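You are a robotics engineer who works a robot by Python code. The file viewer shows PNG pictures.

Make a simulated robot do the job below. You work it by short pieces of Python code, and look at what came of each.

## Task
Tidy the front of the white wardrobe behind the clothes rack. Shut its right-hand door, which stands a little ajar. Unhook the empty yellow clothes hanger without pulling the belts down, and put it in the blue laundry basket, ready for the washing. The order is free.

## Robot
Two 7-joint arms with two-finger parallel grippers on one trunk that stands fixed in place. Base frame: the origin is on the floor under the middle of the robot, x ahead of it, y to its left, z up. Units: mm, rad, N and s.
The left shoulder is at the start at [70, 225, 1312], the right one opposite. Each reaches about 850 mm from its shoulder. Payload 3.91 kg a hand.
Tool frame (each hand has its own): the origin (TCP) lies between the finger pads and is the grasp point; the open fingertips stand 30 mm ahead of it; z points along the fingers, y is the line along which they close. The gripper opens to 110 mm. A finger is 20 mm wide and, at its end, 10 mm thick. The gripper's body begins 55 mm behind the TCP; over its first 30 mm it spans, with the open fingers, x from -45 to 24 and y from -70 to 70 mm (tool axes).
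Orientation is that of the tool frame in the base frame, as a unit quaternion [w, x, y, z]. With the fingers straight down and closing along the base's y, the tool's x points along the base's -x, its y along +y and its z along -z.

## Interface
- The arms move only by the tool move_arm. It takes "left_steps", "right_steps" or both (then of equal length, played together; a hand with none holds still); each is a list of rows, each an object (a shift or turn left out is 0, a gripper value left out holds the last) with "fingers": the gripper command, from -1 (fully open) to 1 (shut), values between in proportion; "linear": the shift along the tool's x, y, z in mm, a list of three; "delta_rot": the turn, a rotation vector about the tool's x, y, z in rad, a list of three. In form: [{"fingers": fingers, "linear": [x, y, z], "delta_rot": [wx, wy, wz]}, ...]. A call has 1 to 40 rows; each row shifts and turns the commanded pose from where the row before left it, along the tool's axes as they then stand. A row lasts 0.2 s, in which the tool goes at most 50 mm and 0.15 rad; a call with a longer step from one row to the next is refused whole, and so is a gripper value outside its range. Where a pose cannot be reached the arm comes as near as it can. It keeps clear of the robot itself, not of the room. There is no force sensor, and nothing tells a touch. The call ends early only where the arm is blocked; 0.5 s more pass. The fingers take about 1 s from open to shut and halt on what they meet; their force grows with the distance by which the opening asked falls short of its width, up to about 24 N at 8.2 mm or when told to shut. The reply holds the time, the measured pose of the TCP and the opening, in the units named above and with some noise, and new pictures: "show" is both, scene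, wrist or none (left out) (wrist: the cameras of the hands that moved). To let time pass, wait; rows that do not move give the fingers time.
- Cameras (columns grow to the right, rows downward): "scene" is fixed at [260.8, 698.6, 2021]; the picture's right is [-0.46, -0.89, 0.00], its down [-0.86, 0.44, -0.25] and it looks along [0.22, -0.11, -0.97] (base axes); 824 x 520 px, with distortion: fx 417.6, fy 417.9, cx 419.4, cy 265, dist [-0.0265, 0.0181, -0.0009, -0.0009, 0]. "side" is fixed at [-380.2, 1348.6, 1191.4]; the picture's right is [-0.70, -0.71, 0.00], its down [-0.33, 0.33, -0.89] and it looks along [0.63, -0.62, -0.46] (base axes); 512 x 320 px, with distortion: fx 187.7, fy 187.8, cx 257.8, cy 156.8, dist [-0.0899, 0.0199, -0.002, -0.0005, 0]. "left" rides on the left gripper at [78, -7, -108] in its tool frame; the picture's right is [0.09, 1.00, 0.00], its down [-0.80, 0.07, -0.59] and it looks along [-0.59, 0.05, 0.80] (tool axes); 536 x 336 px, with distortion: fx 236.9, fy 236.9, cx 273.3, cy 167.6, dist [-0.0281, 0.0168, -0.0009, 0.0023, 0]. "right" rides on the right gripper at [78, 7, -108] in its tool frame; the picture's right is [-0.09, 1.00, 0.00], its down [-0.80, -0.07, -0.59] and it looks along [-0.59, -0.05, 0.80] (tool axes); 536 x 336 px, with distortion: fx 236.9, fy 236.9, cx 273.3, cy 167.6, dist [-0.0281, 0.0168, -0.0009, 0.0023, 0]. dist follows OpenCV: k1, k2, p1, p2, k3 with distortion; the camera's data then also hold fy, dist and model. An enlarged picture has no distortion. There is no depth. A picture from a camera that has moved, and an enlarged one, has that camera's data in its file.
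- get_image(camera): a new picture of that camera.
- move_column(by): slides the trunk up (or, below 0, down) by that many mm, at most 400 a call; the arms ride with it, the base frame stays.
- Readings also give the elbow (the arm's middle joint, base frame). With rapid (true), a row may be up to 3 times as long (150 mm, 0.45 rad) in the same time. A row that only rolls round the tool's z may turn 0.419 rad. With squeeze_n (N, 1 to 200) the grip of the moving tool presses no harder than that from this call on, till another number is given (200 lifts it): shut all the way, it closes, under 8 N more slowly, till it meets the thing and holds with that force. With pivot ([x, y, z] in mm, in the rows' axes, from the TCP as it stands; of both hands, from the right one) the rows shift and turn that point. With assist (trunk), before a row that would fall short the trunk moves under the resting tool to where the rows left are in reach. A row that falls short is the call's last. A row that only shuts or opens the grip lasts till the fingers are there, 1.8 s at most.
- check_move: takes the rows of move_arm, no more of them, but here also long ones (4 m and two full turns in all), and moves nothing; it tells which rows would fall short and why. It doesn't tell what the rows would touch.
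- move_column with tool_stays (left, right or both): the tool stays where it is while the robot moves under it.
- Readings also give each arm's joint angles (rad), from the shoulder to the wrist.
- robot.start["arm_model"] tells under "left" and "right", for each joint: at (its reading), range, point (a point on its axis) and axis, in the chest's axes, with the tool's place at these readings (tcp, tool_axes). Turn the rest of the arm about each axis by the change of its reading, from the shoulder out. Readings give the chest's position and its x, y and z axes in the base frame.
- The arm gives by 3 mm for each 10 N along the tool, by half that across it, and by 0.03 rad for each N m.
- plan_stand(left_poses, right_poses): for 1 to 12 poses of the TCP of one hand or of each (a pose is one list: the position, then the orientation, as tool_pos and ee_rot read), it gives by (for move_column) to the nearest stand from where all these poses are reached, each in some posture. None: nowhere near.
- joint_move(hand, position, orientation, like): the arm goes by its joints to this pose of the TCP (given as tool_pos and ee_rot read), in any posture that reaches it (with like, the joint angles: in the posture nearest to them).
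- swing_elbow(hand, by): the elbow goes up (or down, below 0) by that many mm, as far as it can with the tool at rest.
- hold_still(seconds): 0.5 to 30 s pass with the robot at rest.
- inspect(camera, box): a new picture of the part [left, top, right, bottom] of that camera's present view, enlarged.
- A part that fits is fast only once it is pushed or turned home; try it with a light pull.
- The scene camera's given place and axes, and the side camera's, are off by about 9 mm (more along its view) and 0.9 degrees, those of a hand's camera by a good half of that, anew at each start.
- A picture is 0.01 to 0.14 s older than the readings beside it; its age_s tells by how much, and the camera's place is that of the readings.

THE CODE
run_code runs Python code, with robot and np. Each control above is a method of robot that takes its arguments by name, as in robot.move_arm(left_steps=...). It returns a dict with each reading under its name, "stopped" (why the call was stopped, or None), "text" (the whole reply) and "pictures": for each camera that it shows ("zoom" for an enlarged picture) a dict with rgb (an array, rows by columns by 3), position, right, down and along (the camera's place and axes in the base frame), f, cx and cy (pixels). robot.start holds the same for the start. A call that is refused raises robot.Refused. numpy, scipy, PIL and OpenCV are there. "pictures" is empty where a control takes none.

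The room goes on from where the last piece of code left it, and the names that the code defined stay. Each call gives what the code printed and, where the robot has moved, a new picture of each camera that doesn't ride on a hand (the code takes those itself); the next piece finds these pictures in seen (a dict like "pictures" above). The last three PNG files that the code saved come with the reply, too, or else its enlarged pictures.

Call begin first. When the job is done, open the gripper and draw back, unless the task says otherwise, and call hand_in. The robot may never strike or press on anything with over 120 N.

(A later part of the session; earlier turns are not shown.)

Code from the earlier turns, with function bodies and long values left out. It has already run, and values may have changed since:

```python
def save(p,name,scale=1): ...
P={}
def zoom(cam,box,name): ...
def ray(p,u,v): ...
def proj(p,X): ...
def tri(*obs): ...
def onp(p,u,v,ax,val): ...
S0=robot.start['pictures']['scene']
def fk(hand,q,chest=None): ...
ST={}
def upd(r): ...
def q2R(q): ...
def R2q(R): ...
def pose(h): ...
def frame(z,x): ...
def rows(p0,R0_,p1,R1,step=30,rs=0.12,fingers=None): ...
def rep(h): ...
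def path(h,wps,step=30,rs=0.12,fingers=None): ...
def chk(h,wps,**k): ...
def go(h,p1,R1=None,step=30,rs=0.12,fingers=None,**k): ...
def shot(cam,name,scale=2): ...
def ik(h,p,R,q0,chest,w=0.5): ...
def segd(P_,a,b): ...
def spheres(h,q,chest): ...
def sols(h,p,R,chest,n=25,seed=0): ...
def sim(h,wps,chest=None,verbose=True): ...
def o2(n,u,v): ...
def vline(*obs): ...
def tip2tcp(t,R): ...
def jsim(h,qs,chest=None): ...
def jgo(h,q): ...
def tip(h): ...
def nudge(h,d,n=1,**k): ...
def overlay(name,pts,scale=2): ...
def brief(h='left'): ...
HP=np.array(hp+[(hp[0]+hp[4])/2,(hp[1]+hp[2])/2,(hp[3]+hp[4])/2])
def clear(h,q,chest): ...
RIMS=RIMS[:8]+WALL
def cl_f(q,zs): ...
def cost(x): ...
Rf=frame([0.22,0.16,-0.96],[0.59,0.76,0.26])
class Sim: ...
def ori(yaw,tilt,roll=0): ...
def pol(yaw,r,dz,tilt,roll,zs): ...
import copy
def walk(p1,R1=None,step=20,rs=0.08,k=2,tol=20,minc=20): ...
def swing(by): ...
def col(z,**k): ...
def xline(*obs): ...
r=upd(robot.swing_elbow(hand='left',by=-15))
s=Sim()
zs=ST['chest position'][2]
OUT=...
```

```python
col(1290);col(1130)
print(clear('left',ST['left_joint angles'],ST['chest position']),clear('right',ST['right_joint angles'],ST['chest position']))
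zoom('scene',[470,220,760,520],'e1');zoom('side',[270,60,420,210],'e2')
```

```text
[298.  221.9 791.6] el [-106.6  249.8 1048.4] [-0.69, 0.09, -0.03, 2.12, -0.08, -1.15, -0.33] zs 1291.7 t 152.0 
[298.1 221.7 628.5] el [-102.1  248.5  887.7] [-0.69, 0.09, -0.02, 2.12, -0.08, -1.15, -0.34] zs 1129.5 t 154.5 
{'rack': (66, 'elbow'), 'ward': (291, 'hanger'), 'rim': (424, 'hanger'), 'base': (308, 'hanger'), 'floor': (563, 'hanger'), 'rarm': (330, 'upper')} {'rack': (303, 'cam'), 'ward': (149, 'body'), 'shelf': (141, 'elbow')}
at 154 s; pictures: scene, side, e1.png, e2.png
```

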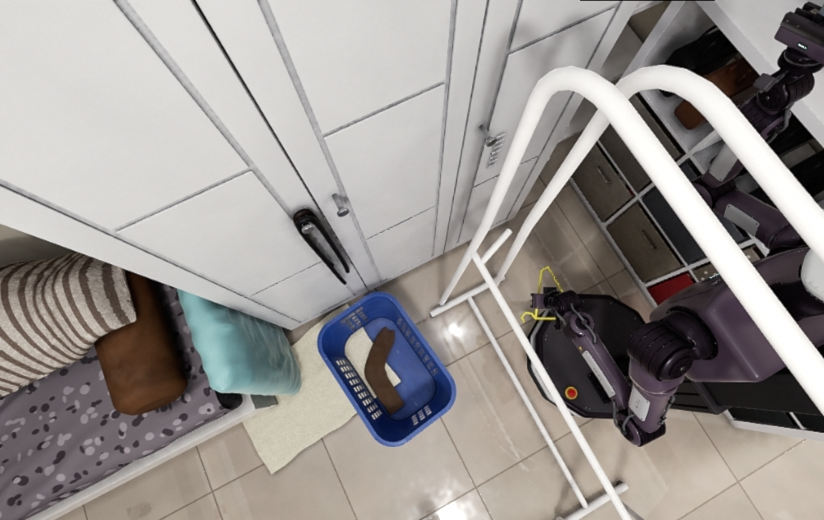

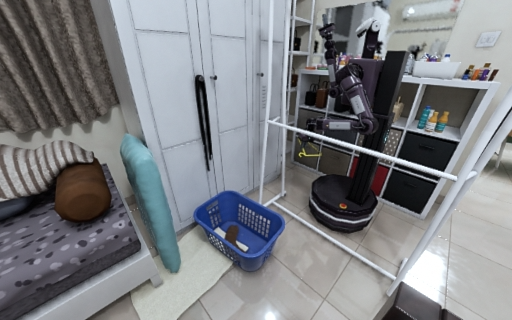

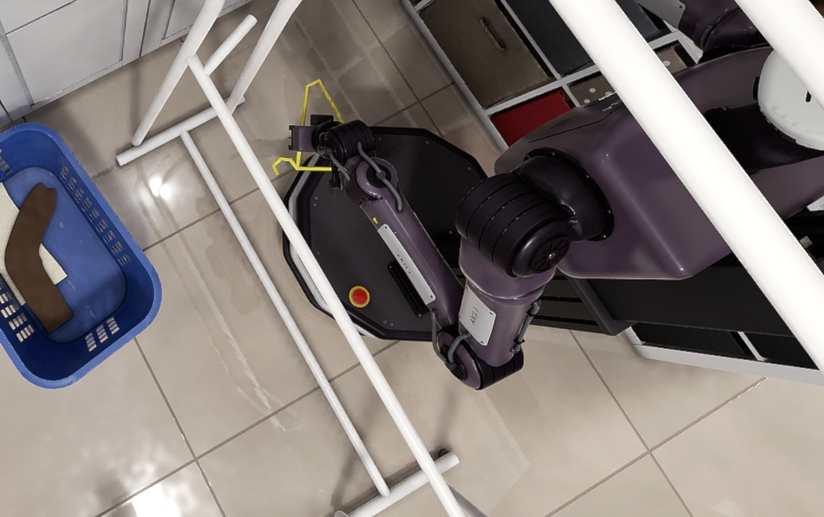

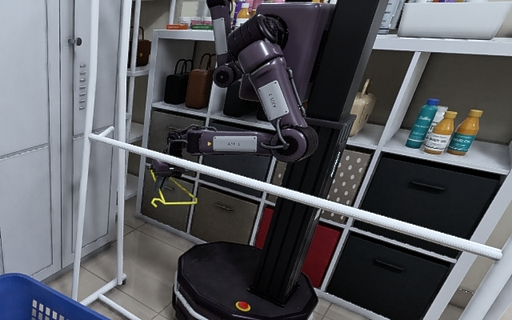

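```python
col(1035);zoom('scene',[470,220,760,520],'e1')
col(865);zoom('side',[270,90,420,240],'e2')
print(clear('left',ST['left_joint angles'],ST['chest position']),clear('right',ST['right_joint angles'],ST['chest position']))
zs=ST['chest position'][2]
s=Sim()
for p_,R_ in OUT[1:]:s.move(np.array(p_)+[0,0,zs],R_)
s.col(795)
s.move([330,580,450],ori(40,40,-75));s.col(715)
s.move([335,720,450],ori(55,45,-45));s.col(640)
s.move([335,770,450],ori(58,45,-20));s.col(560)
s.move([315,775,260],ori(50,25,0))
s.move([305,770,190],Rf);s.move([305,770,90])
```

```text
[297.6 221.9 534. ] el [-103.3  248.1  792.6] [-0.69, 0.08, -0.02, 2.11, -0.08, -1.15, -0.34] zs 1036.1 t 156.2 
[297.5 224.1 362.9] el [-105.8  249.3  621.1] [-0.69, 0.08, -0.02, 2.11, -0.07, -1.15, -0.34] zs 864.5 t 158.8 
{'rack': (72, 'upper'), 'ward': (293, 'hanger'), 'rim': (299, 'hanger'), 'base': (42, 'hanger'), 'floor': (297, 'hanger'), 'rarm': (330, 'upper')} {'rack': (307, 'cam'), 'ward': (151, 'body'), 'shelf': (140, 'elbow')}
move zs 864 p [300. 300. 370.] err 0 [-0.63, -0.02, 0.32, 2.08, -0.53, -1.16, -0.5] el [-90. 226. 610.] {'rack': (77, 'upper'), 'base': (41, 'hanger')}
move zs 864 p [310. 400. 394.] err 0 [-0.55, 0.03, 0.62, 2.04, -0.83, -1.03, -0.55] el [-71. 247. 600.] {'rack': (73, 'upper'), 'base': (67, 'hanger')}
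move zs 864 p [320. 470. 444.] err 0 [-0.58, 0.13, 0.74, 2.08, -0.79, -0.91, -0.65] el [-79. 277. 609.] {'rack': (63, 'upper')}
col zs 795 p [320. 470. 375.] err 0 [-0.58, 0.13, 0.74, 2.08, -0.79, -0.91, -0.65] el [-79. 277. 539.] {'rack': (71, 'upper'), 'rim': (88, 'hanger')}
move zs 795 p [330. 580. 450.] err 0 [-0.53, 0.35, 0.93, 2.01, -0.91, -0.88, -0.7] el [-58. 344. 551.] {'rack': (66, 'upper'), 'rim': (52, 'hanger')}
col zs 715 p [330. 580. 370.] err 0 [-0.53, 0.35, 0.93, 2.01, -0.91, -0.88, -0.7] el [-58. 344. 471.] {'rack': (82, 'upper'), 'rim': (-5, 'hanger')}
move zs 715 p [335. 720. 450.] err 0 [-0.52, 0.74, 1.04, 1.71, -0.95, -0.86, -0.93] el [-25. 440. 528.] {'rack': (88, 'upper'), 'rim': (29, 'hanger')}
col zs 640 p [335. 720. 375.] err 0 [-0.52, 0.74, 1.04, 1.71, -0.95, -0.86, -0.93] el [-25. 440. 453.] {'rack': (116, 'upper'), 'rim': (37, 'hanger')}
move zs 640 p [335. 770. 450.] err 0 [-0.57, 0.99, 1.17, 1.54, -1.15, -0.79, -1.16] el [ -3. 487. 512.] {'rim': (61, 'hanger')}
col zs 560 p [335. 770. 370.] err 0 [-0.57, 0.99, 1.17, 1.54, -1.15, -0.79, -1.16] el [ -3. 487. 432.] {'rim': (63, 'hanger')}
move zs 560 p [315. 775. 260.] err 0 [-0.6, 1.16, 0.94, 1.14, -1.22, -0.46, -1.59] el [ 22. 508. 468.] {'rim': (45, 'hanger')}
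move zs 560 p [305. 770. 190.] err 0 [-0.3, 1.23, 0.53, 0.83, -1.22, -0.3, -1.66] el [ 60. 511. 467.] {'rim': (38, 'hanger')}
move zs 560 p [305. 770.  90.] err 0 [0.09, 1.09, 0.21, 0.49, -1.0, -0.32, -1.95] el [102. 493. 427.] {'rim': (21, 'hanger'), 'floor': (64, 'hanger')}
at 159 s; pictures: scene, side, e1.png, e2.png
```

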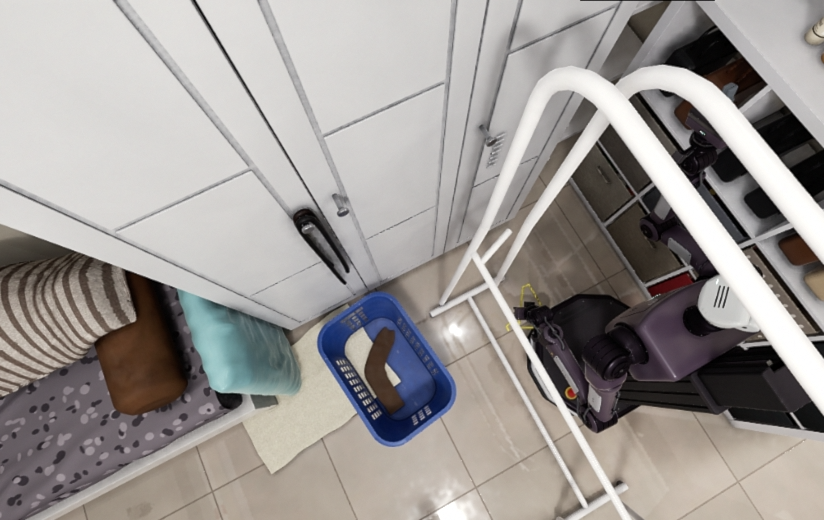

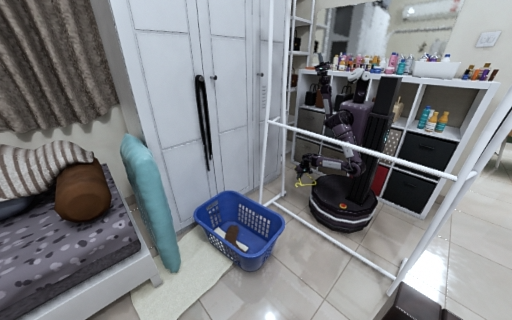

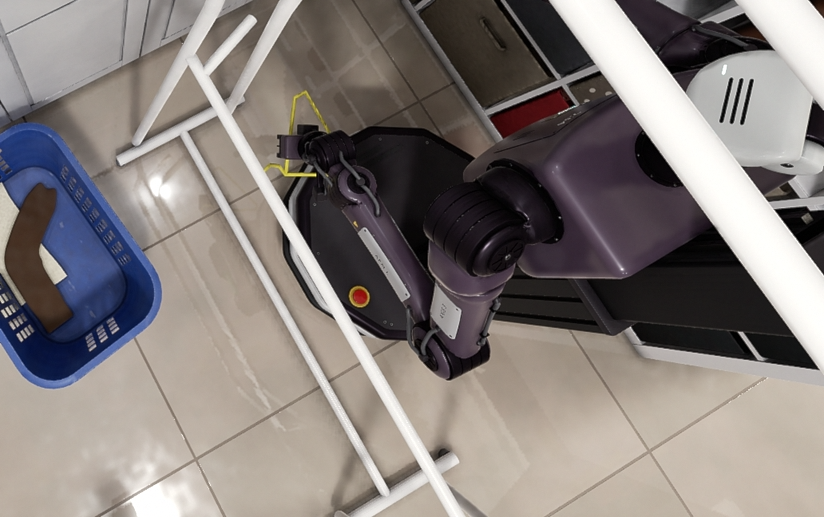

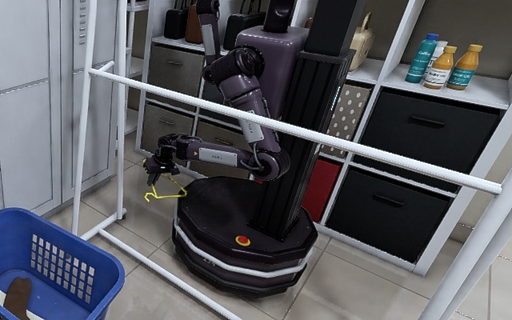

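```python
for p_,R_ in OUT[1:]:walk(np.array(p_)+[0,0,zs],R_,k=1,tol=10)
col(795)
s=Sim()
s.move([335,580,480],ori(40,40,-70));s.col(745)
s.move([340,710,470],ori(55,45,-45));s.col(680)
s.move([340,780,470],ori(58,45,-25));s.col(570)
s.move([325,790,270],ori(50,25,0))
s.move([315,785,200],Rf);s.col(530);s.move([315,780,85])
```

```text
[302.4 298.9 370.1] el [-91.2 217.6 608.5] [-0.62, -0.05, 0.33, 2.09, -0.52, -1.18, -0.53] zs 863.2 t 162.2 
    max dev 3 {'rack': (74, 'upper'), 'base': (42, 'hanger')}
[308.1 398.  393.6] el [-66.8 233.6 597. ] [-0.54, -0.0, 0.64, 2.05, -0.82, -1.04, -0.59] zs 863.3 t 166.1 
    max dev 0 {'rack': (78, 'upper'), 'base': (55, 'hanger')}
[320.9 473.8 445. ] el [-71.2 269.4 602.5] [-0.55, 0.1, 0.78, 2.08, -0.84, -0.92, -0.66] zs 863.4 t 169.1 
    max dev 3 {'rack': (66, 'upper')}
[322.1 473.5 377.1] el [-69.3 270.  536.1] [-0.55, 0.1, 0.77, 2.08, -0.83, -0.92, -0.67] zs 796.0 t 170.5 
move zs 796 p [335. 580. 480.] err 0 [-0.46, 0.39, 0.99, 2.03, -1.1, -0.92, -0.65] el [-40. 355. 548.] {'rack': (63, 'upper'), 'rim': (64, 'hanger')}
col zs 745 p [335. 580. 429.] err 0 [-0.46, 0.39, 0.99, 2.03, -1.1, -0.92, -0.65] el [-40. 355. 497.] {'rack': (86, 'upper'), 'rim': (56, 'hanger')}
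move zs 745 p [340. 710. 470.] err 0 [-0.5, 0.7, 1.01, 1.73, -0.91, -0.88, -0.96] el [-24. 433. 549.] {'rack': (69, 'upper'), 'rim': (87, 'hanger')}
col zs 680 p [340. 710. 405.] err 0 [-0.5, 0.7, 1.01, 1.73, -0.91, -0.88, -0.96] el [-24. 433. 484.] {'rack': (92, 'upper'), 'rim': (67, 'hanger')}
move zs 680 p [340. 780. 470.] err 0 [-0.52, 0.97, 1.11, 1.49, -1.06, -0.79, -1.17] el [  2. 484. 541.] {'rack': (101, 'upper'), 'rim': (86, 'hanger')}
col zs 570 p [340. 780. 360.] err 0 [-0.52, 0.97, 1.11, 1.49, -1.06, -0.79, -1.17] el [  2. 484. 431.] {'rim': (63, 'hanger')}
move zs 570 p [325. 790. 270.] err 0 [-0.52, 1.23, 0.83, 1.03, -1.19, -0.42, -1.63] el [ 39. 513. 488.] {'rim': (31, 'hanger')}
move zs 570 p [315. 785. 200.] err 0 [-0.01, 1.23, 0.35, 0.64, -1.21, -0.36, -1.79] el [ 89. 511. 477.] {'rim': (28, 'hanger')}
col zs 530 p [315. 785. 160.] err 0 [-0.01, 1.23, 0.35, 0.64, -1.21, -0.36, -1.79] el [ 89. 511. 437.] {'rim': (17, 'hanger')}
move zs 530 p [315. 780.  85.] err 0 [0.19, 1.11, 0.21, 0.44, -1.04, -0.38, -2.0] el [114. 497. 408.] {'rim': (13, 'hanger'), 'floor': (59, 'hanger')}
at 170 s; pictures: scene, side
```

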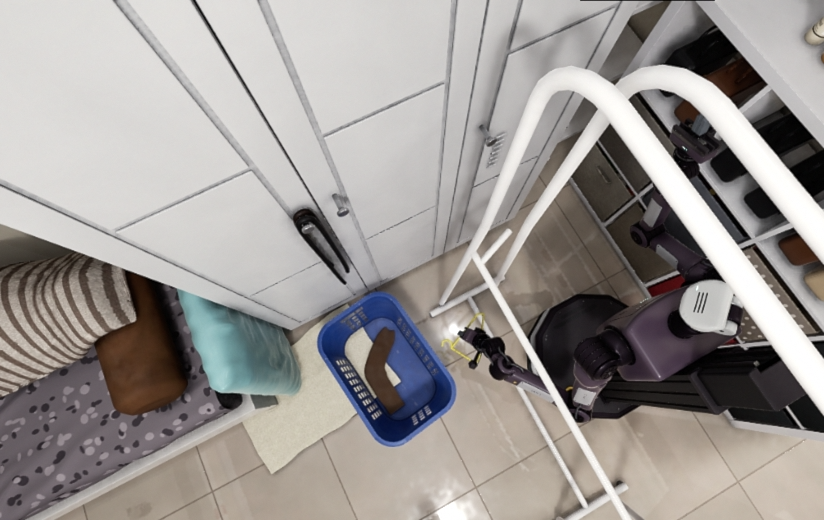

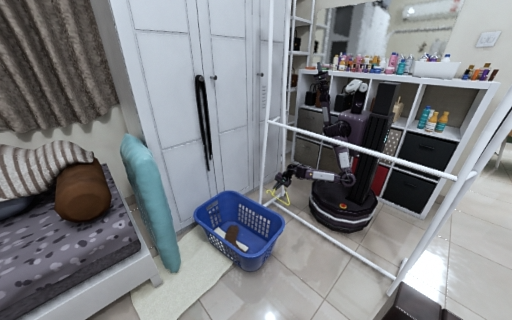

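```python
walk([335,580,480],ori(40,40,-70),k=1,tol=10);col(745)
walk([340,710,470],ori(55,45,-45),k=1,tol=10);col(680)
walk([340,775,470],ori(58,45,-25),k=1,tol=15);col(570)
print(clear('left',ST['left_joint angles'],ST['chest position']),clear('right',ST['right_joint angles'],ST['chest position']))
shot('left','b1');zoom('scene',[290,270,490,460],'b2');zoom('side',[180,150,330,290],'b3')
```

```text
[335.5 579.4 478.9] el [-39.8 353.3 547.1] [-0.45, 0.39, 0.99, 2.04, -1.12, -0.93, -0.64] zs 795.3 t 175.5 
    max dev 3 {'rack': (64, 'upper'), 'rim': (65, 'hanger')}
[336.3 579.1 430.7] el [-37.5 352.8 496.3] [-0.45, 0.38, 0.99, 2.04, -1.11, -0.93, -0.65] zs 746.5 t 176.7 
[339.  710.3 469.6] el [-23.7 427.4 541.6] [-0.49, 0.68, 1.03, 1.74, -0.91, -0.88, -0.97] zs 743.9 t 182.1 
    max dev 3 {'rack': (72, 'upper'), 'rim': (79, 'hanger')}
[337.6 709.5 407.2] el [-24.3 427.2 479.7] [-0.49, 0.68, 1.03, 1.74, -0.92, -0.89, -0.97] zs 680.2 t 183.4 
[341.7 777.2 470.2] el [  5.2 483.1 539. ] [-0.5, 0.97, 1.11, 1.5, -1.08, -0.81, -1.16] zs 680.2 t 186.4 
    max dev 0 {'rack': (101, 'upper'), 'rim': (82, 'hanger')}
[340.3 776.1 359.9] el [  3.2 480.8 429.3] [-0.49, 0.96, 1.1, 1.5, -1.08, -0.82, -1.18] zs 571.6 t 188.3 
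{'rack': (196, 'upper'), 'ward': (273, 'hanger'), 'rim': (63, 'hanger'), 'base': (184, 'elbow'), 'floor': (298, 'hanger'), 'rarm': (330, 'upper')} {'rack': (292, 'cam'), 'ward': (151, 'body'), 'shelf': (142, 'elbow')}
at 188 s; pictures: scene, side, b1.png, b2.png, b3.png
```

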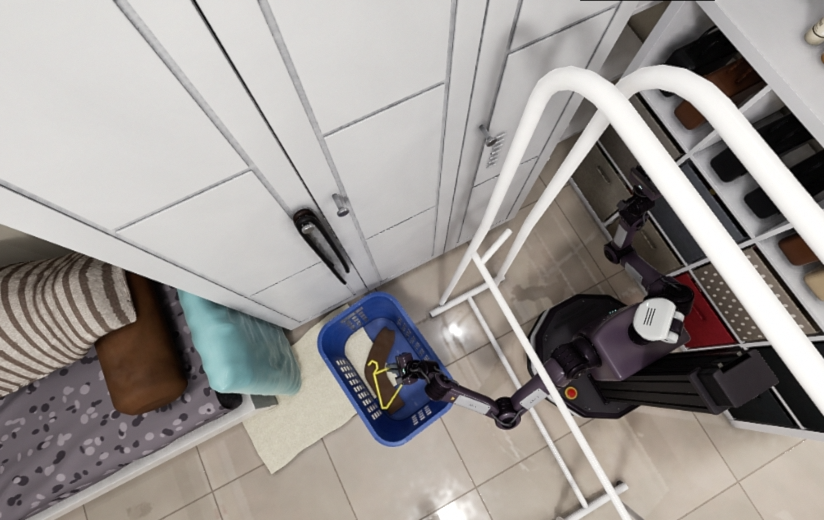

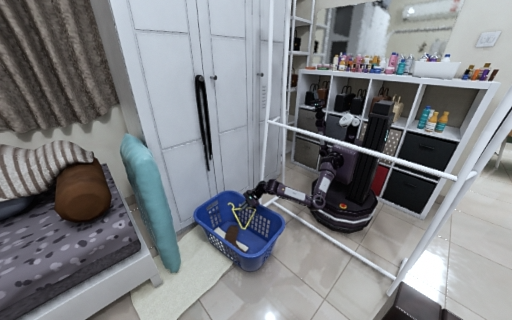

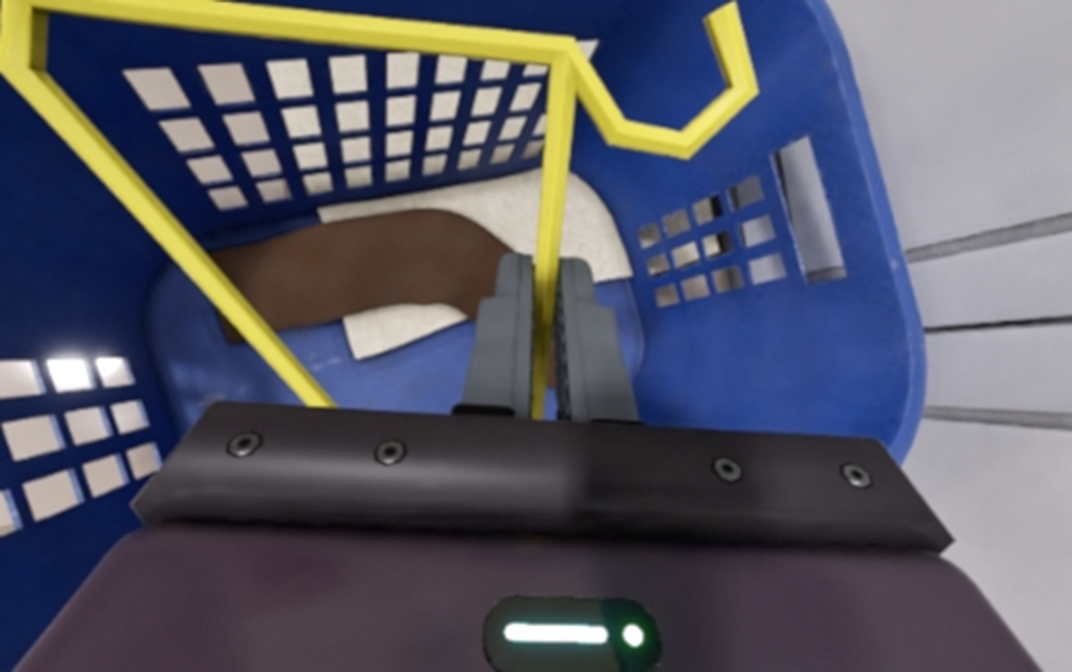

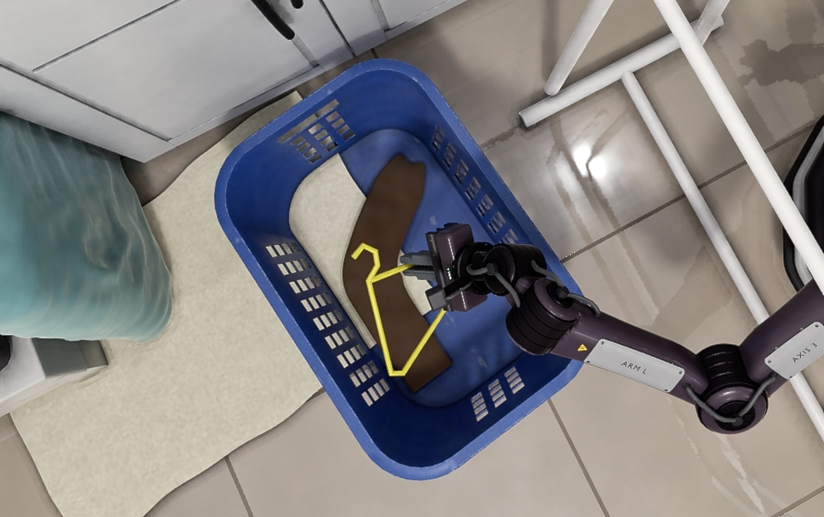

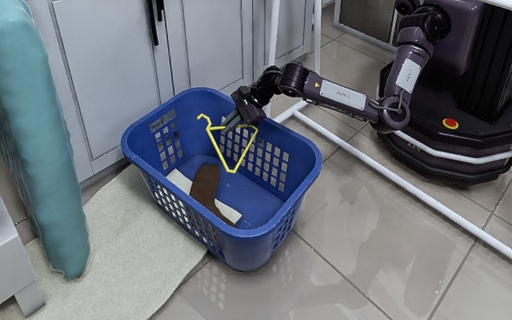

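```python
print('cloth corner',tri(o2('b1',356,359),o2('l11',421,164)),tri(o2('b1',356,359),(P['c2'],441,302)))
print('sock corner',tri(o2('b1',228,342),o2('l11',374,180)),tri(o2('b1',228,342),(P['c2'],452,363)))
print('rim l11',[onp(P['l11'],u/2,v/2,2,270)[:2].round().tolist() for u,v in [(400,311),(440,290),(490,245),(530,208),(625,100),(340,280),(250,195),(234,150),(270,85)]])
print('rim b1',[onp(P['b1'],u/2,v/2,2,270)[:2].round().tolist() for u,v in [(822,10),(865,150),(910,290),(918,380),(895,455)]])
print('floor b1',[onp(P['b1'],u/2,v/2,2,10)[:2].round().tolist() for u,v in [(145,310),(180,258),(330,207),(450,185),(575,172),(635,280),(640,370)]])
for sw in (30,60):
    s=Sim();s.swing(sw)
    s.move([320,775,280],ori(54,28,-5))
    s.move([310,765,210],Rf);s.col(540);s.move([305,762,130]);s.move([305,762,75])
    S_,N_=spheres('left',s.q,s.ch());dd=np.min([segd(S_[:,:3],a,b) for a,b in RIMS],0)-S_[:,3]-12;print('arm-rim',dd.min(),N_[dd.argmin()])
```

```text
cloth corner (array([284.5, 786.1,  87.9]), array([3.1, 3.1])) (array([ 268.8,  799.6, -234.7]), array([10.1, 10.1]))
sock corner (array([ -24.1,  899. , -855.7]), array([3.6, 3.6])) (array([160.1, 826.8, -79.4]), array([2.5, 2.5]))
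rim l11 [[131.0, 613.0], [209.0, 603.0], [323.0, 615.0], [411.0, 626.0], [622.0, 676.0], [87.0, 712.0], [70.0, 889.0], [98.0, 947.0], [203.0, 980.0]]
rim b1 [[606.0, 963.0], [625.0, 867.0], [646.0, 768.0], [639.0, 706.0], [604.0, 663.0]]
floor b1 [[126.0, 851.0], [155.0, 892.0], [279.0, 929.0], [395.0, 946.0], [539.0, 957.0], [594.0, 827.0], [581.0, 724.0]]
swing zs 571 p [340. 776. 360.] err 0 [-0.71, 1.04, 1.14, 1.51, -1.02, -0.7, -1.04] el [-13. 493. 463.] {'rim': (60, 'hanger')}
move zs 571 p [320. 775. 280.] err 0 [-0.77, 1.19, 0.99, 1.23, -1.14, -0.43, -1.36] el [ 11. 510. 494.] {'rim': (53, 'hanger')}
move zs 571 p [310. 765. 210.] err 0 [-0.61, 1.37, 0.5, 0.93, -1.1, -0.03, -1.43] el [ 56. 522. 521.] {'rim': (48, 'hanger')}
col zs 540 p [310. 765. 178.] err 0 [-0.61, 1.37, 0.5, 0.93, -1.1, -0.03, -1.43] el [ 56. 522. 489.] {'rim': (39, 'hanger')}
move zs 540 p [305. 762. 130.] err 0 [-0.37, 1.3, 0.23, 0.86, -1.02, -0.04, -1.49] el [ 62. 516. 464.] {'rim': (40, 'hanger'), 'floor': (104, 'hanger')}
move zs 540 p [305. 762.  75.] err 0 [-0.04, 1.18, -0.01, 0.65, -0.97, -0.1, -1.67] el [ 87. 503. 426.] {'rim': (33, 'hanger'), 'floor': (49, 'hanger')}
arm-rim 34.79449790491208 body
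swing zs 571 p [340. 776. 360.] err 0 [-0.9, 1.09, 1.19, 1.52, -0.98, -0.62, -0.95] el [-21. 500. 489.] {'rim': (60, 'hanger')}
move zs 571 p [320. 775. 280.] err 0 [-0.97, 1.24, 1.06, 1.25, -1.08, -0.33, -1.28] el [  8. 515. 518.] {'rim': (53, 'hanger')}
move zs 571 p [310. 765. 210.] err 0 [-1.03, 1.46, 0.7, 0.99, -0.98, 0.13, -1.28] el [ 60. 525. 548.] {'rim': (48, 'hanger')}
col zs 540 p [310. 765. 178.] err 0 [-1.03, 1.46, 0.7, 0.99, -0.98, 0.13, -1.28] el [ 60. 525. 516.] {'rim': (39, 'hanger')}
move zs 540 p [305. 762. 130.] err 0 [-1.13, 1.56, 0.44, 0.99, -0.68, 0.3, -1.06] el [ 82. 526. 526.] {'rim': (40, 'hanger'), 'floor': (104, 'hanger')}
move zs 540 p [305. 762.  75.] err 21 [-1.13, 1.73, -0.04, 1.06, -0.19, 0.36, -0.63] el [121. 522. 542.] {'rim': (22, 'hanger'), 'floor': (65, 'hanger')}
arm-rim 27.831153964061954 body
at 188 s; pictures: none, as the robot has not moved
```

```python
swing(30)
walk([320,775,280],ori(54,28,-5),k=1,tol=60)
walk([310,765,210],Rf,k=1,tol=60);shot('left','b4');col(540)
walk([307,764,130],Rf,k=1,tol=60);shot('left','b5')
zoom('side',[180,150,330,290],'b3')
```

```text
[341.5 776.7 359. ] el [ -9.2 490.5 458.2] [-0.67, 1.03, 1.13, 1.51, -1.04, -0.72, -1.06] zs 572.1 t 189.1 
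[320.1 774.2 280.9] el [  9.  506.9 486.9] [-0.72, 1.17, 1.0, 1.23, -1.16, -0.46, -1.38] zs 572.0 t 193.7 
    max dev 0 {'rim': (53, 'hanger')}
[310.6 766.2 209.8] el [ 54.2 521.5 515.1] [-0.63, 1.37, 0.55, 0.94, -1.12, -0.04, -1.44] zs 566.0 t 196.2 
    max dev 8 {'rim': (45, 'hanger')}
[310.9 766.2 182.5] el [ 54.6 519.7 494.3] [-0.6, 1.37, 0.5, 0.93, -1.11, -0.04, -1.44] zs 545.3 t 197.2 
[305.6 764.9 128.8] el [ 66.2 517.  479.7] [-0.37, 1.35, 0.11, 0.87, -0.96, 0.05, -1.42] zs 545.3 t 198.9 
    max dev 4 {'rim': (35, 'hanger'), 'floor': (108, 'hanger')}
at 199 s; pictures: scene, side, b4.png, b5.png, b3.png
```

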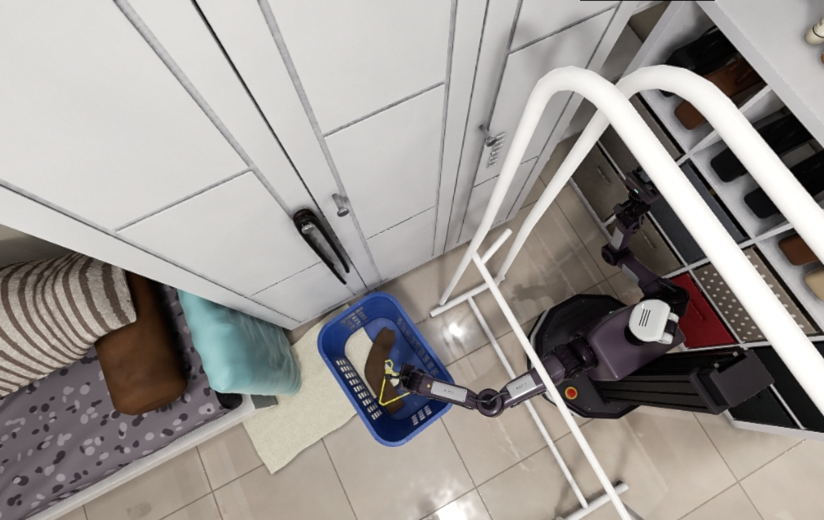

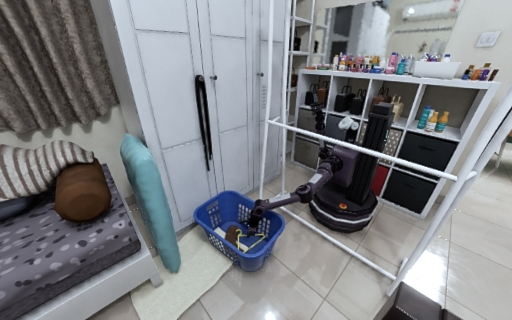

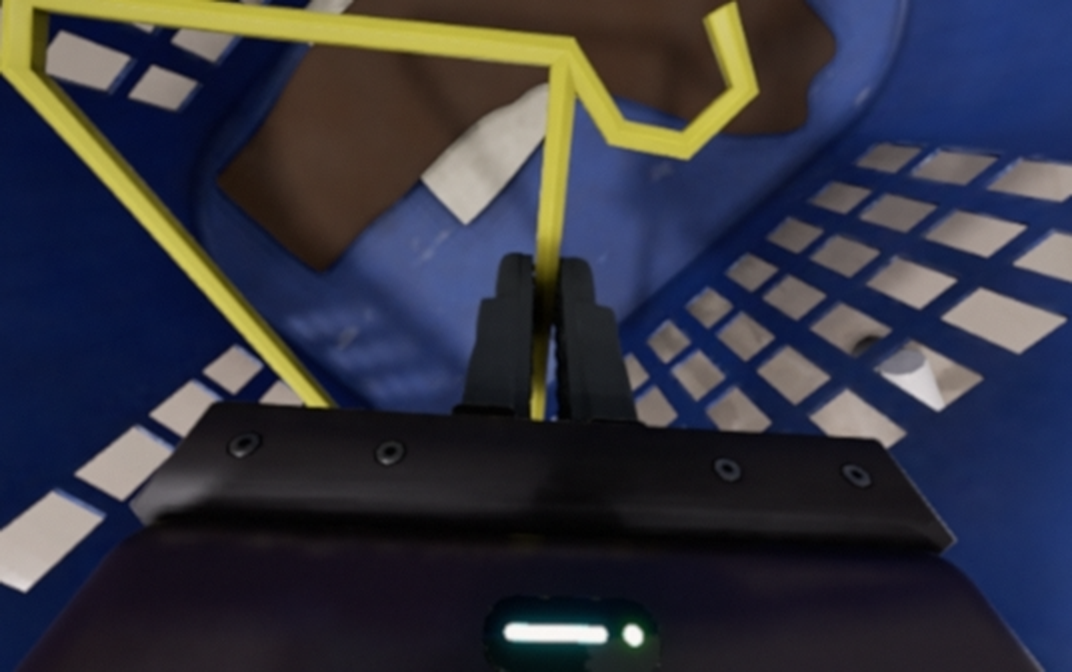

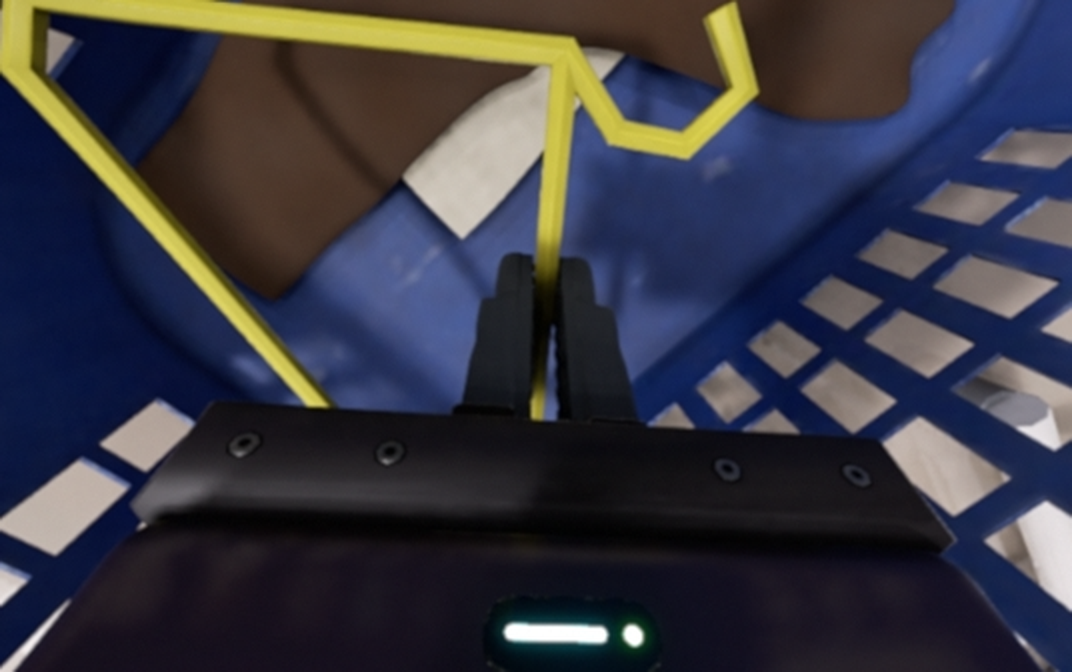

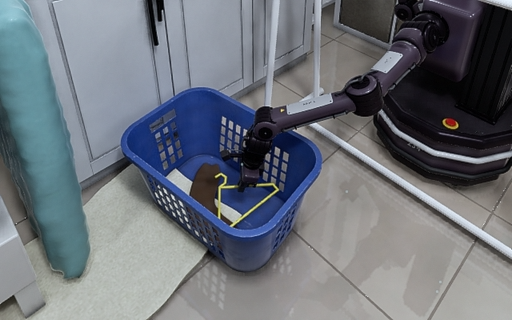

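```python
print('cloth corner',tri(o2('b1',356,359),o2('b4',467,223),o2('b5',462,238)))
print('sock corner',tri(o2('b1',228,342),o2('b4',321,270),o2('b5',275,298)))
print('sock/cloth',tri(o2('b1',343,317),o2('b4',422,178),o2('b5',403,178)))
print('floor mark',tri(o2('b4',663,171),o2('b5',717,168)))
print('slot',tri(o2('b4',739,253),o2('b5',832,276)),tri(o2('b4',893,254),o2('b5',1058,285)))
s=Sim();s.move([305,764,90]);s.move([305,764,62])
S_,N_=spheres('left',s.q,s.ch());dd=np.min([segd(S_[:,:3],a,b) for a,b in RIMS],0)-S_[:,3]-12
print({n:int(min(d for d,m in zip(dd,N_) if m==n)) for n in set(N_)})
print((s.p+HP@s.R.T).round())
```

```text
cloth corner (array([280.7, 786.5,  -6.8]), array([1. , 1.1, 1.2]))
sock corner (array([177. , 819.6,  -6.6]), array([1.9, 1.6, 1.2]))
sock/cloth (array([275.3, 827.8,  -2.8]), array([0.6, 0.6, 0.7]))
floor mark (array([413. , 738.3,  -3. ]), array([0.2, 0.2]))
slot (array([411.6, 687. ,  65.3]), array([0.4, 0.4])) (array([474. , 647.7,  94.4]), array([0.7, 0.7]))
move zs 545 p [305. 764.  90.] err 0 [-0.07, 1.24, -0.1, 0.7, -0.94, -0.02, -1.57] el [ 84. 509. 446.] {'rim': (26, 'hanger'), 'floor': (65, 'hanger')}
move zs 545 p [305. 764.  62.] err 0 [0.1, 1.17, -0.21, 0.55, -0.92, -0.03, -1.68] el [103. 500. 427.] {'rim': (29, 'hanger'), 'floor': (37, 'hanger')}
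{'fore': 35, 'hand': 56, 'upper': 122, 'wr': 57, 'body': 35, 'cam': 125, 'elbow': 107}
[[242. 691.  46.]
 [223. 696.  49.]
 [239. 892.  51.]
 [249. 905.  42.]
 [351. 822.  47.]
 [366. 784.  51.]
 [387. 788.  51.]
 [390. 808.  51.]
 [296. 756.  46.]
 [231. 794.  50.]
 [300. 863.  45.]]
at 199 s; pictures: none, as the robot has not moved
```

```python
walk([305,764,90],Rf,step=14,k=1,tol=60,minc=12)
walk([305,764,56],Rf,step=10,k=1,tol=60,minc=12)
shot('left','b6')
upd(robot.move_arm(left_steps=[{'fingers':0.6}]));upd(robot.move_arm(left_steps=[{'fingers':0.2},{},{}]));HOLD=False
upd(robot.hold_still(seconds=1));rep('left')
shot('left','b7');zoom('side',[180,150,330,290],'b3')
```

```text
[304.6 762.3  91.5] el [ 76.5 512.7 456.6] [-0.11, 1.27, -0.11, 0.74, -0.92, 0.02, -1.51] zs 545.3 t 200.9 
    max dev 1 {'rim': (27, 'hanger'), 'floor': (69, 'hanger')}
[305.6 764.8  56.9] el [106.8 497.4 425.2] [0.14, 1.17, -0.28, 0.53, -0.9, 0.0, -1.65] zs 545.3 t 203.6 
    max dev 0 {'rim': (28, 'hanger'), 'floor': (36, 'hanger')}
left pos [306.2 764.8  56.6] z [0.22, 0.16, -0.96] x [0.59, 0.77, 0.26] w 43.8 
  elbow [109.5, 498.2, 427.3] q [0.15, 1.17, -0.29, 0.52, -0.91, 0.0, -1.66] chest [0.6, 0.6, 545.3] stopped None
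at 207 s; pictures: scene, side, b6.png, b7.png, b3.png
```

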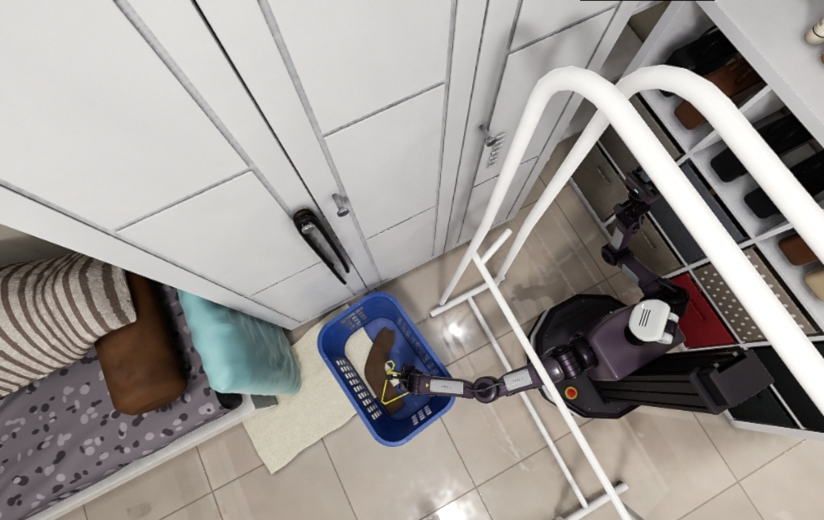

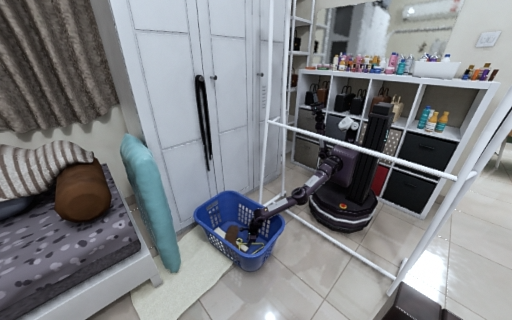

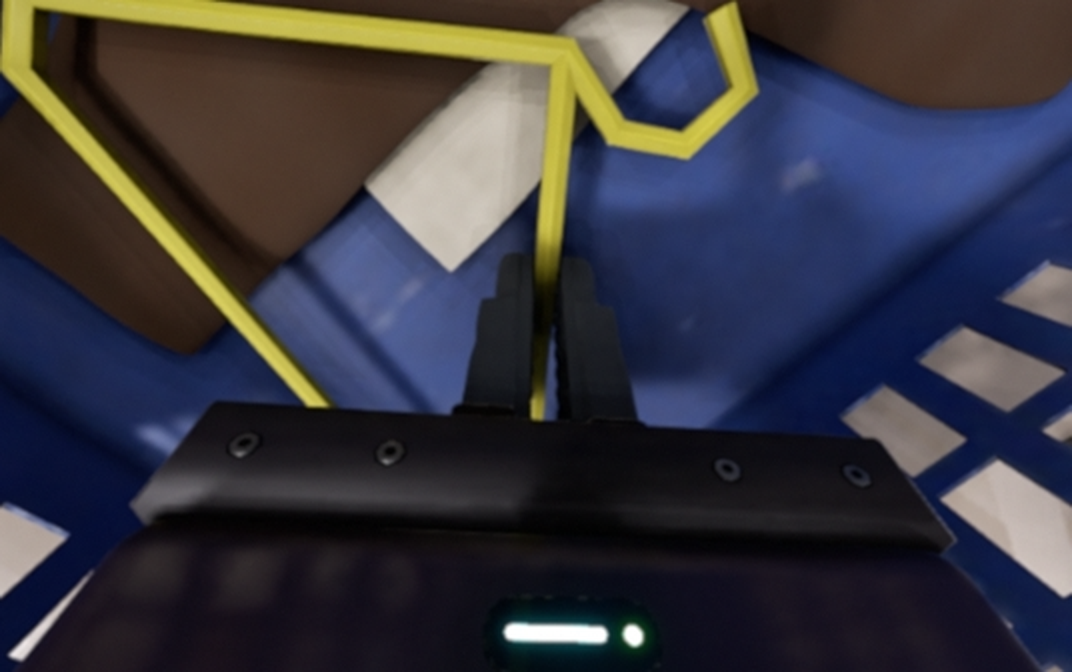

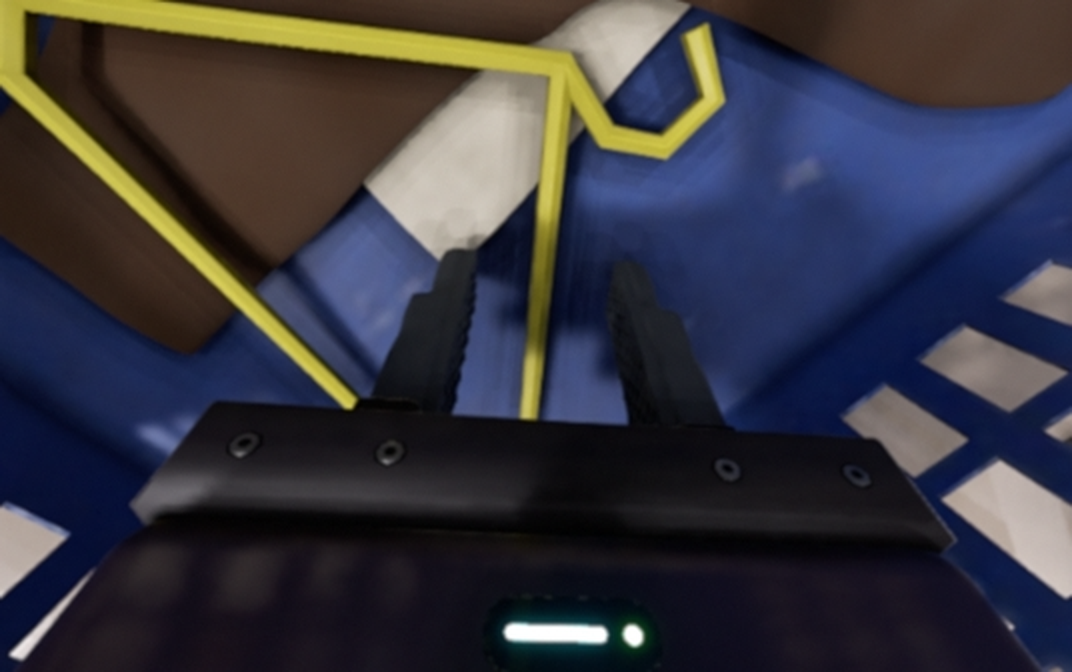

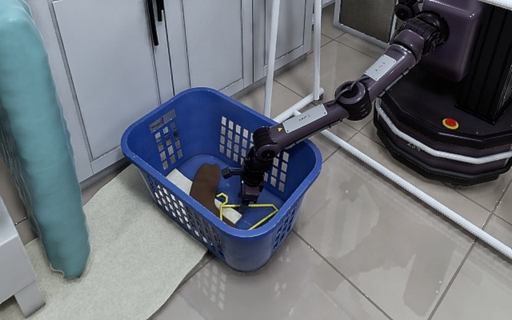

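```python
walk([305,764,130],Rf,step=14,k=1,tol=60,minc=12)
walk([310,766,210],Rf,k=1,tol=60)
shot('left','b8')
s=Sim();s.col(580);s.move([320,775,300],ori(54,28,-5));s.move([340,770,400],ori(58,45,-25));s.col(640);s.move([345,640,490],ori(48,45,-50))
```

```text
[306.1 765.7 127.2] el [ 72.1 518.4 482.9] [-0.31, 1.37, 0.02, 0.85, -0.94, 0.07, -1.4] zs 545.3 t 210.6 
    max dev 1 {'rim': (37, 'body'), 'floor': (106, 'body')}
[309.2 763.8 211.5] el [ 44.5 521.7 498. ] [-0.72, 1.35, 0.74, 0.98, -1.2, -0.1, -1.45] zs 545.3 t 213.9 
    max dev 5 {'rim': (48, 'body')}
col zs 580 p [309. 764. 246.] err 0 [-0.72, 1.35, 0.74, 0.98, -1.2, -0.1, -1.45] el [ 47. 521. 531.] {'rim': (70, 'body')}
move zs 580 p [320. 775. 300.] err 0 [-0.78, 1.19, 1.03, 1.24, -1.17, -0.43, -1.35] el [ 11. 511. 506.] {'rim': (78, 'body')}
move zs 580 p [340. 770. 400.] err 0 [-0.71, 1.07, 1.21, 1.54, -1.14, -0.72, -0.98] el [ -8. 497. 478.] {'rim': (110, 'body')}
col zs 640 p [340. 770. 460.] err 0 [-0.71, 1.07, 1.21, 1.54, -1.14, -0.72, -0.98] el [ -8. 497. 538.] {}
move zs 640 p [345. 640. 490.] err 0 [-0.8, 1.0, 1.34, 1.99, -1.45, -0.67, -0.22] el [-31. 488. 534.] {}
at 214 s; pictures: scene, side, b8.png
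```

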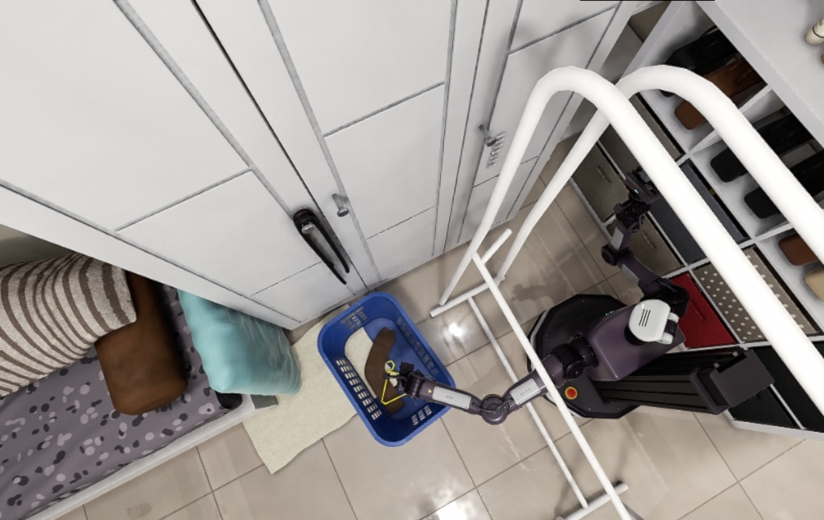

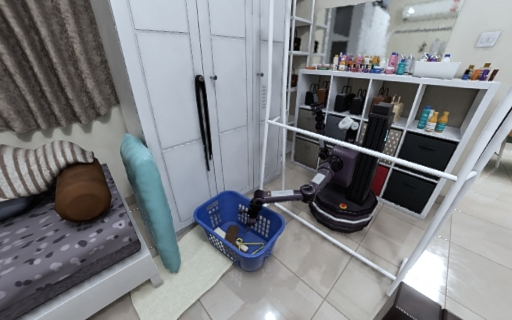

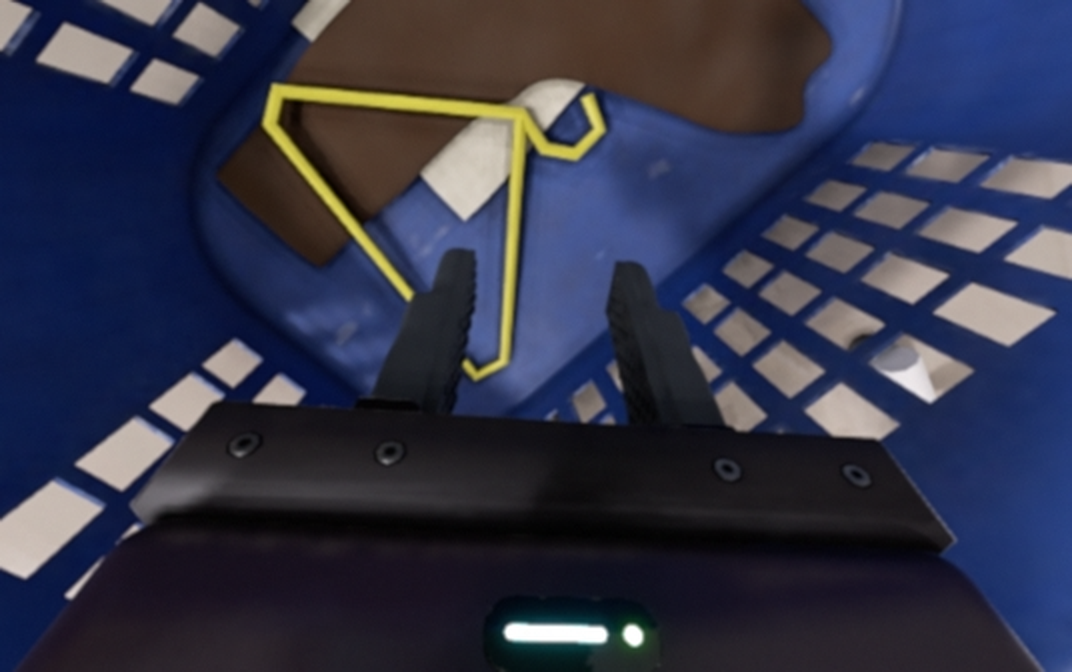

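```python
col(580)
walk([320,775,300],ori(54,28,-5),k=1,tol=40)
walk([340,770,400],ori(58,45,-25),k=1,tol=40)
swing(-50);col(620)
walk([350,690,490],ori(52,55,-35),k=1,tol=30)
upd(robot.move_arm(left_steps=[{'fingers':-1}],right_steps=[{'fingers':-1}]))
upd(robot.hold_still(seconds=2));rep('left');rep('right')
print(clear('left',ST['left_joint angles'],ST['chest position']),clear('right',ST['right_joint angles'],ST['chest position']))
zoom('scene',[290,270,490,460],'f1');zoom('side',[170,40,300,190],'f2');zoom('scene',[440,60,560,190],'f3')
a=np.asarray(S0['rgb']).astype(float);b=np.asarray(robot.get_image(camera='scene')['pictures']['scene']['rgb']).astype(float)
print('knob patch diff vs shut',np.abs(np.asarray(P['f3']['rgb'],float)-np.asarray(P['d3']['rgb'],float))[240:360,310:410].mean())
```

```text
[309.6 764.5 246.5] el [ 44.6 518.7 527.2] [-0.72, 1.34, 0.74, 0.98, -1.2, -0.11, -1.46] zs 579.8 t 214.9 
[318.8 775.7 301.8] el [ 12.6 509.2 506.1] [-0.77, 1.19, 1.04, 1.23, -1.2, -0.44, -1.36] zs 579.9 t 217.5 
    max dev 0 {'rim': (77, 'body')}
[341.4 768.9 401. ] el [ -4.  498.2 473.5] [-0.69, 1.06, 1.22, 1.54, -1.15, -0.73, -0.98] zs 579.9 t 221.8 
    max dev 0 {'rim': (106, 'body')}
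[340.8 768.2 399.9] el [ 16.4 481.4 430.7] [-0.38, 0.96, 1.14, 1.53, -1.22, -0.89, -1.14] zs 579.9 t 222.8 
[339.8 768.6 438.6] el [ 23.8 481.7 468.1] [-0.36, 0.96, 1.14, 1.53, -1.23, -0.9, -1.14] zs 617.8 t 223.9 
[351.5 689.2 493. ] el [ -0.5 462.6 450.6] [-0.42, 0.85, 1.22, 1.92, -1.31, -0.92, -0.85] zs 619.6 t 227.3 
    max dev 16 {}
left pos [351.3 690.2 491.9] z [0.5, 0.65, -0.58] x [-0.16, 0.72, 0.67] w 109.9 
  elbow [-1.7, 463.2, 450.4] q [-0.43, 0.85, 1.22, 1.92, -1.31, -0.92, -0.85] chest [1.6, 0.4, 619.6] stopped None
right pos [ 474.4 -172.6  989.4] z [0.32, 0.09, 0.94] x [0.01, 0.99, -0.1] w 109.7 
  elbow [326.1, -236.0, 463.9] q [0.96, 0.05, -0.13, 2.0, 0.05, -0.15, 1.53] chest [1.6, 0.4, 619.6] stopped None
{'rack': (159, 'upper'), 'ward': (288, 'body'), 'rim': (185, 'elbow'), 'base': (185, 'elbow'), 'floor': (374, 'elbow'), 'rarm': (330, 'upper')} {'rack': (299, 'cam'), 'ward': (150, 'body'), 'shelf': (142, 'elbow')}
knob patch diff vs shut 5.916722222222222
at 231 s; pictures: scene, side, f1.png, f2.png, f3.png
```

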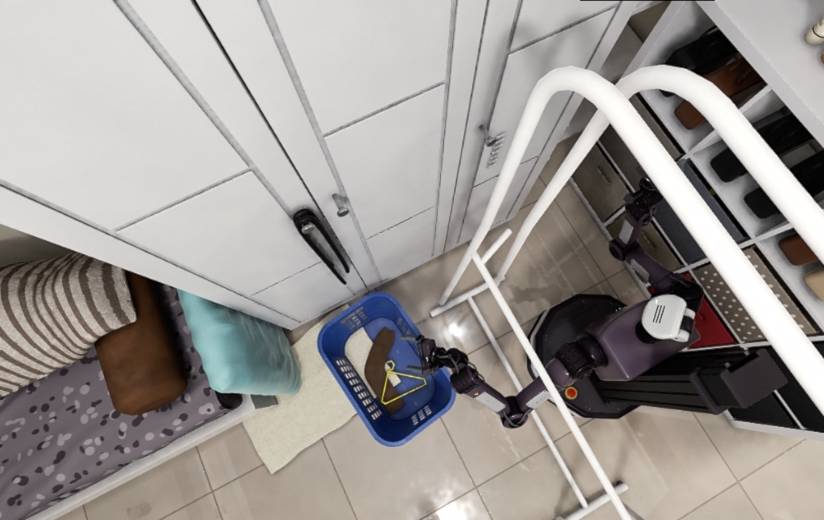

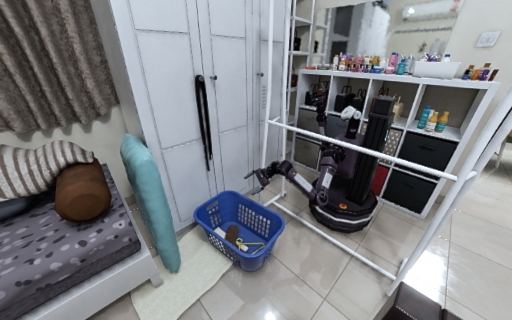

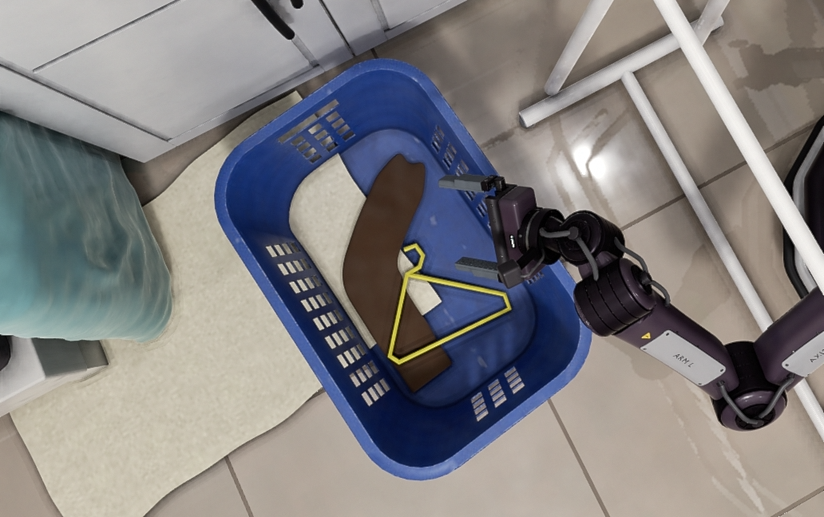

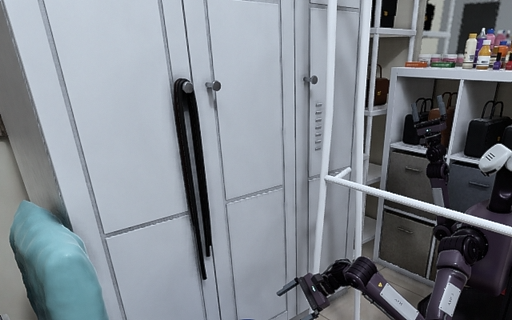

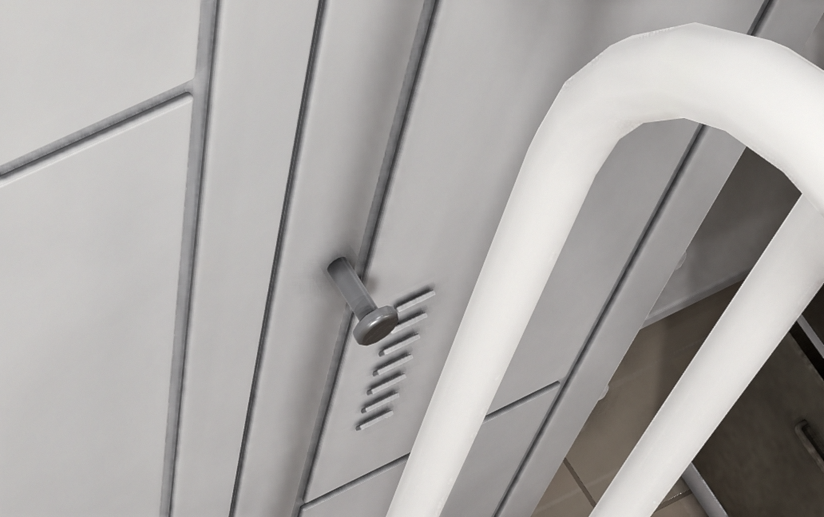

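Request:
hand_in()

```text
Handed in.
```

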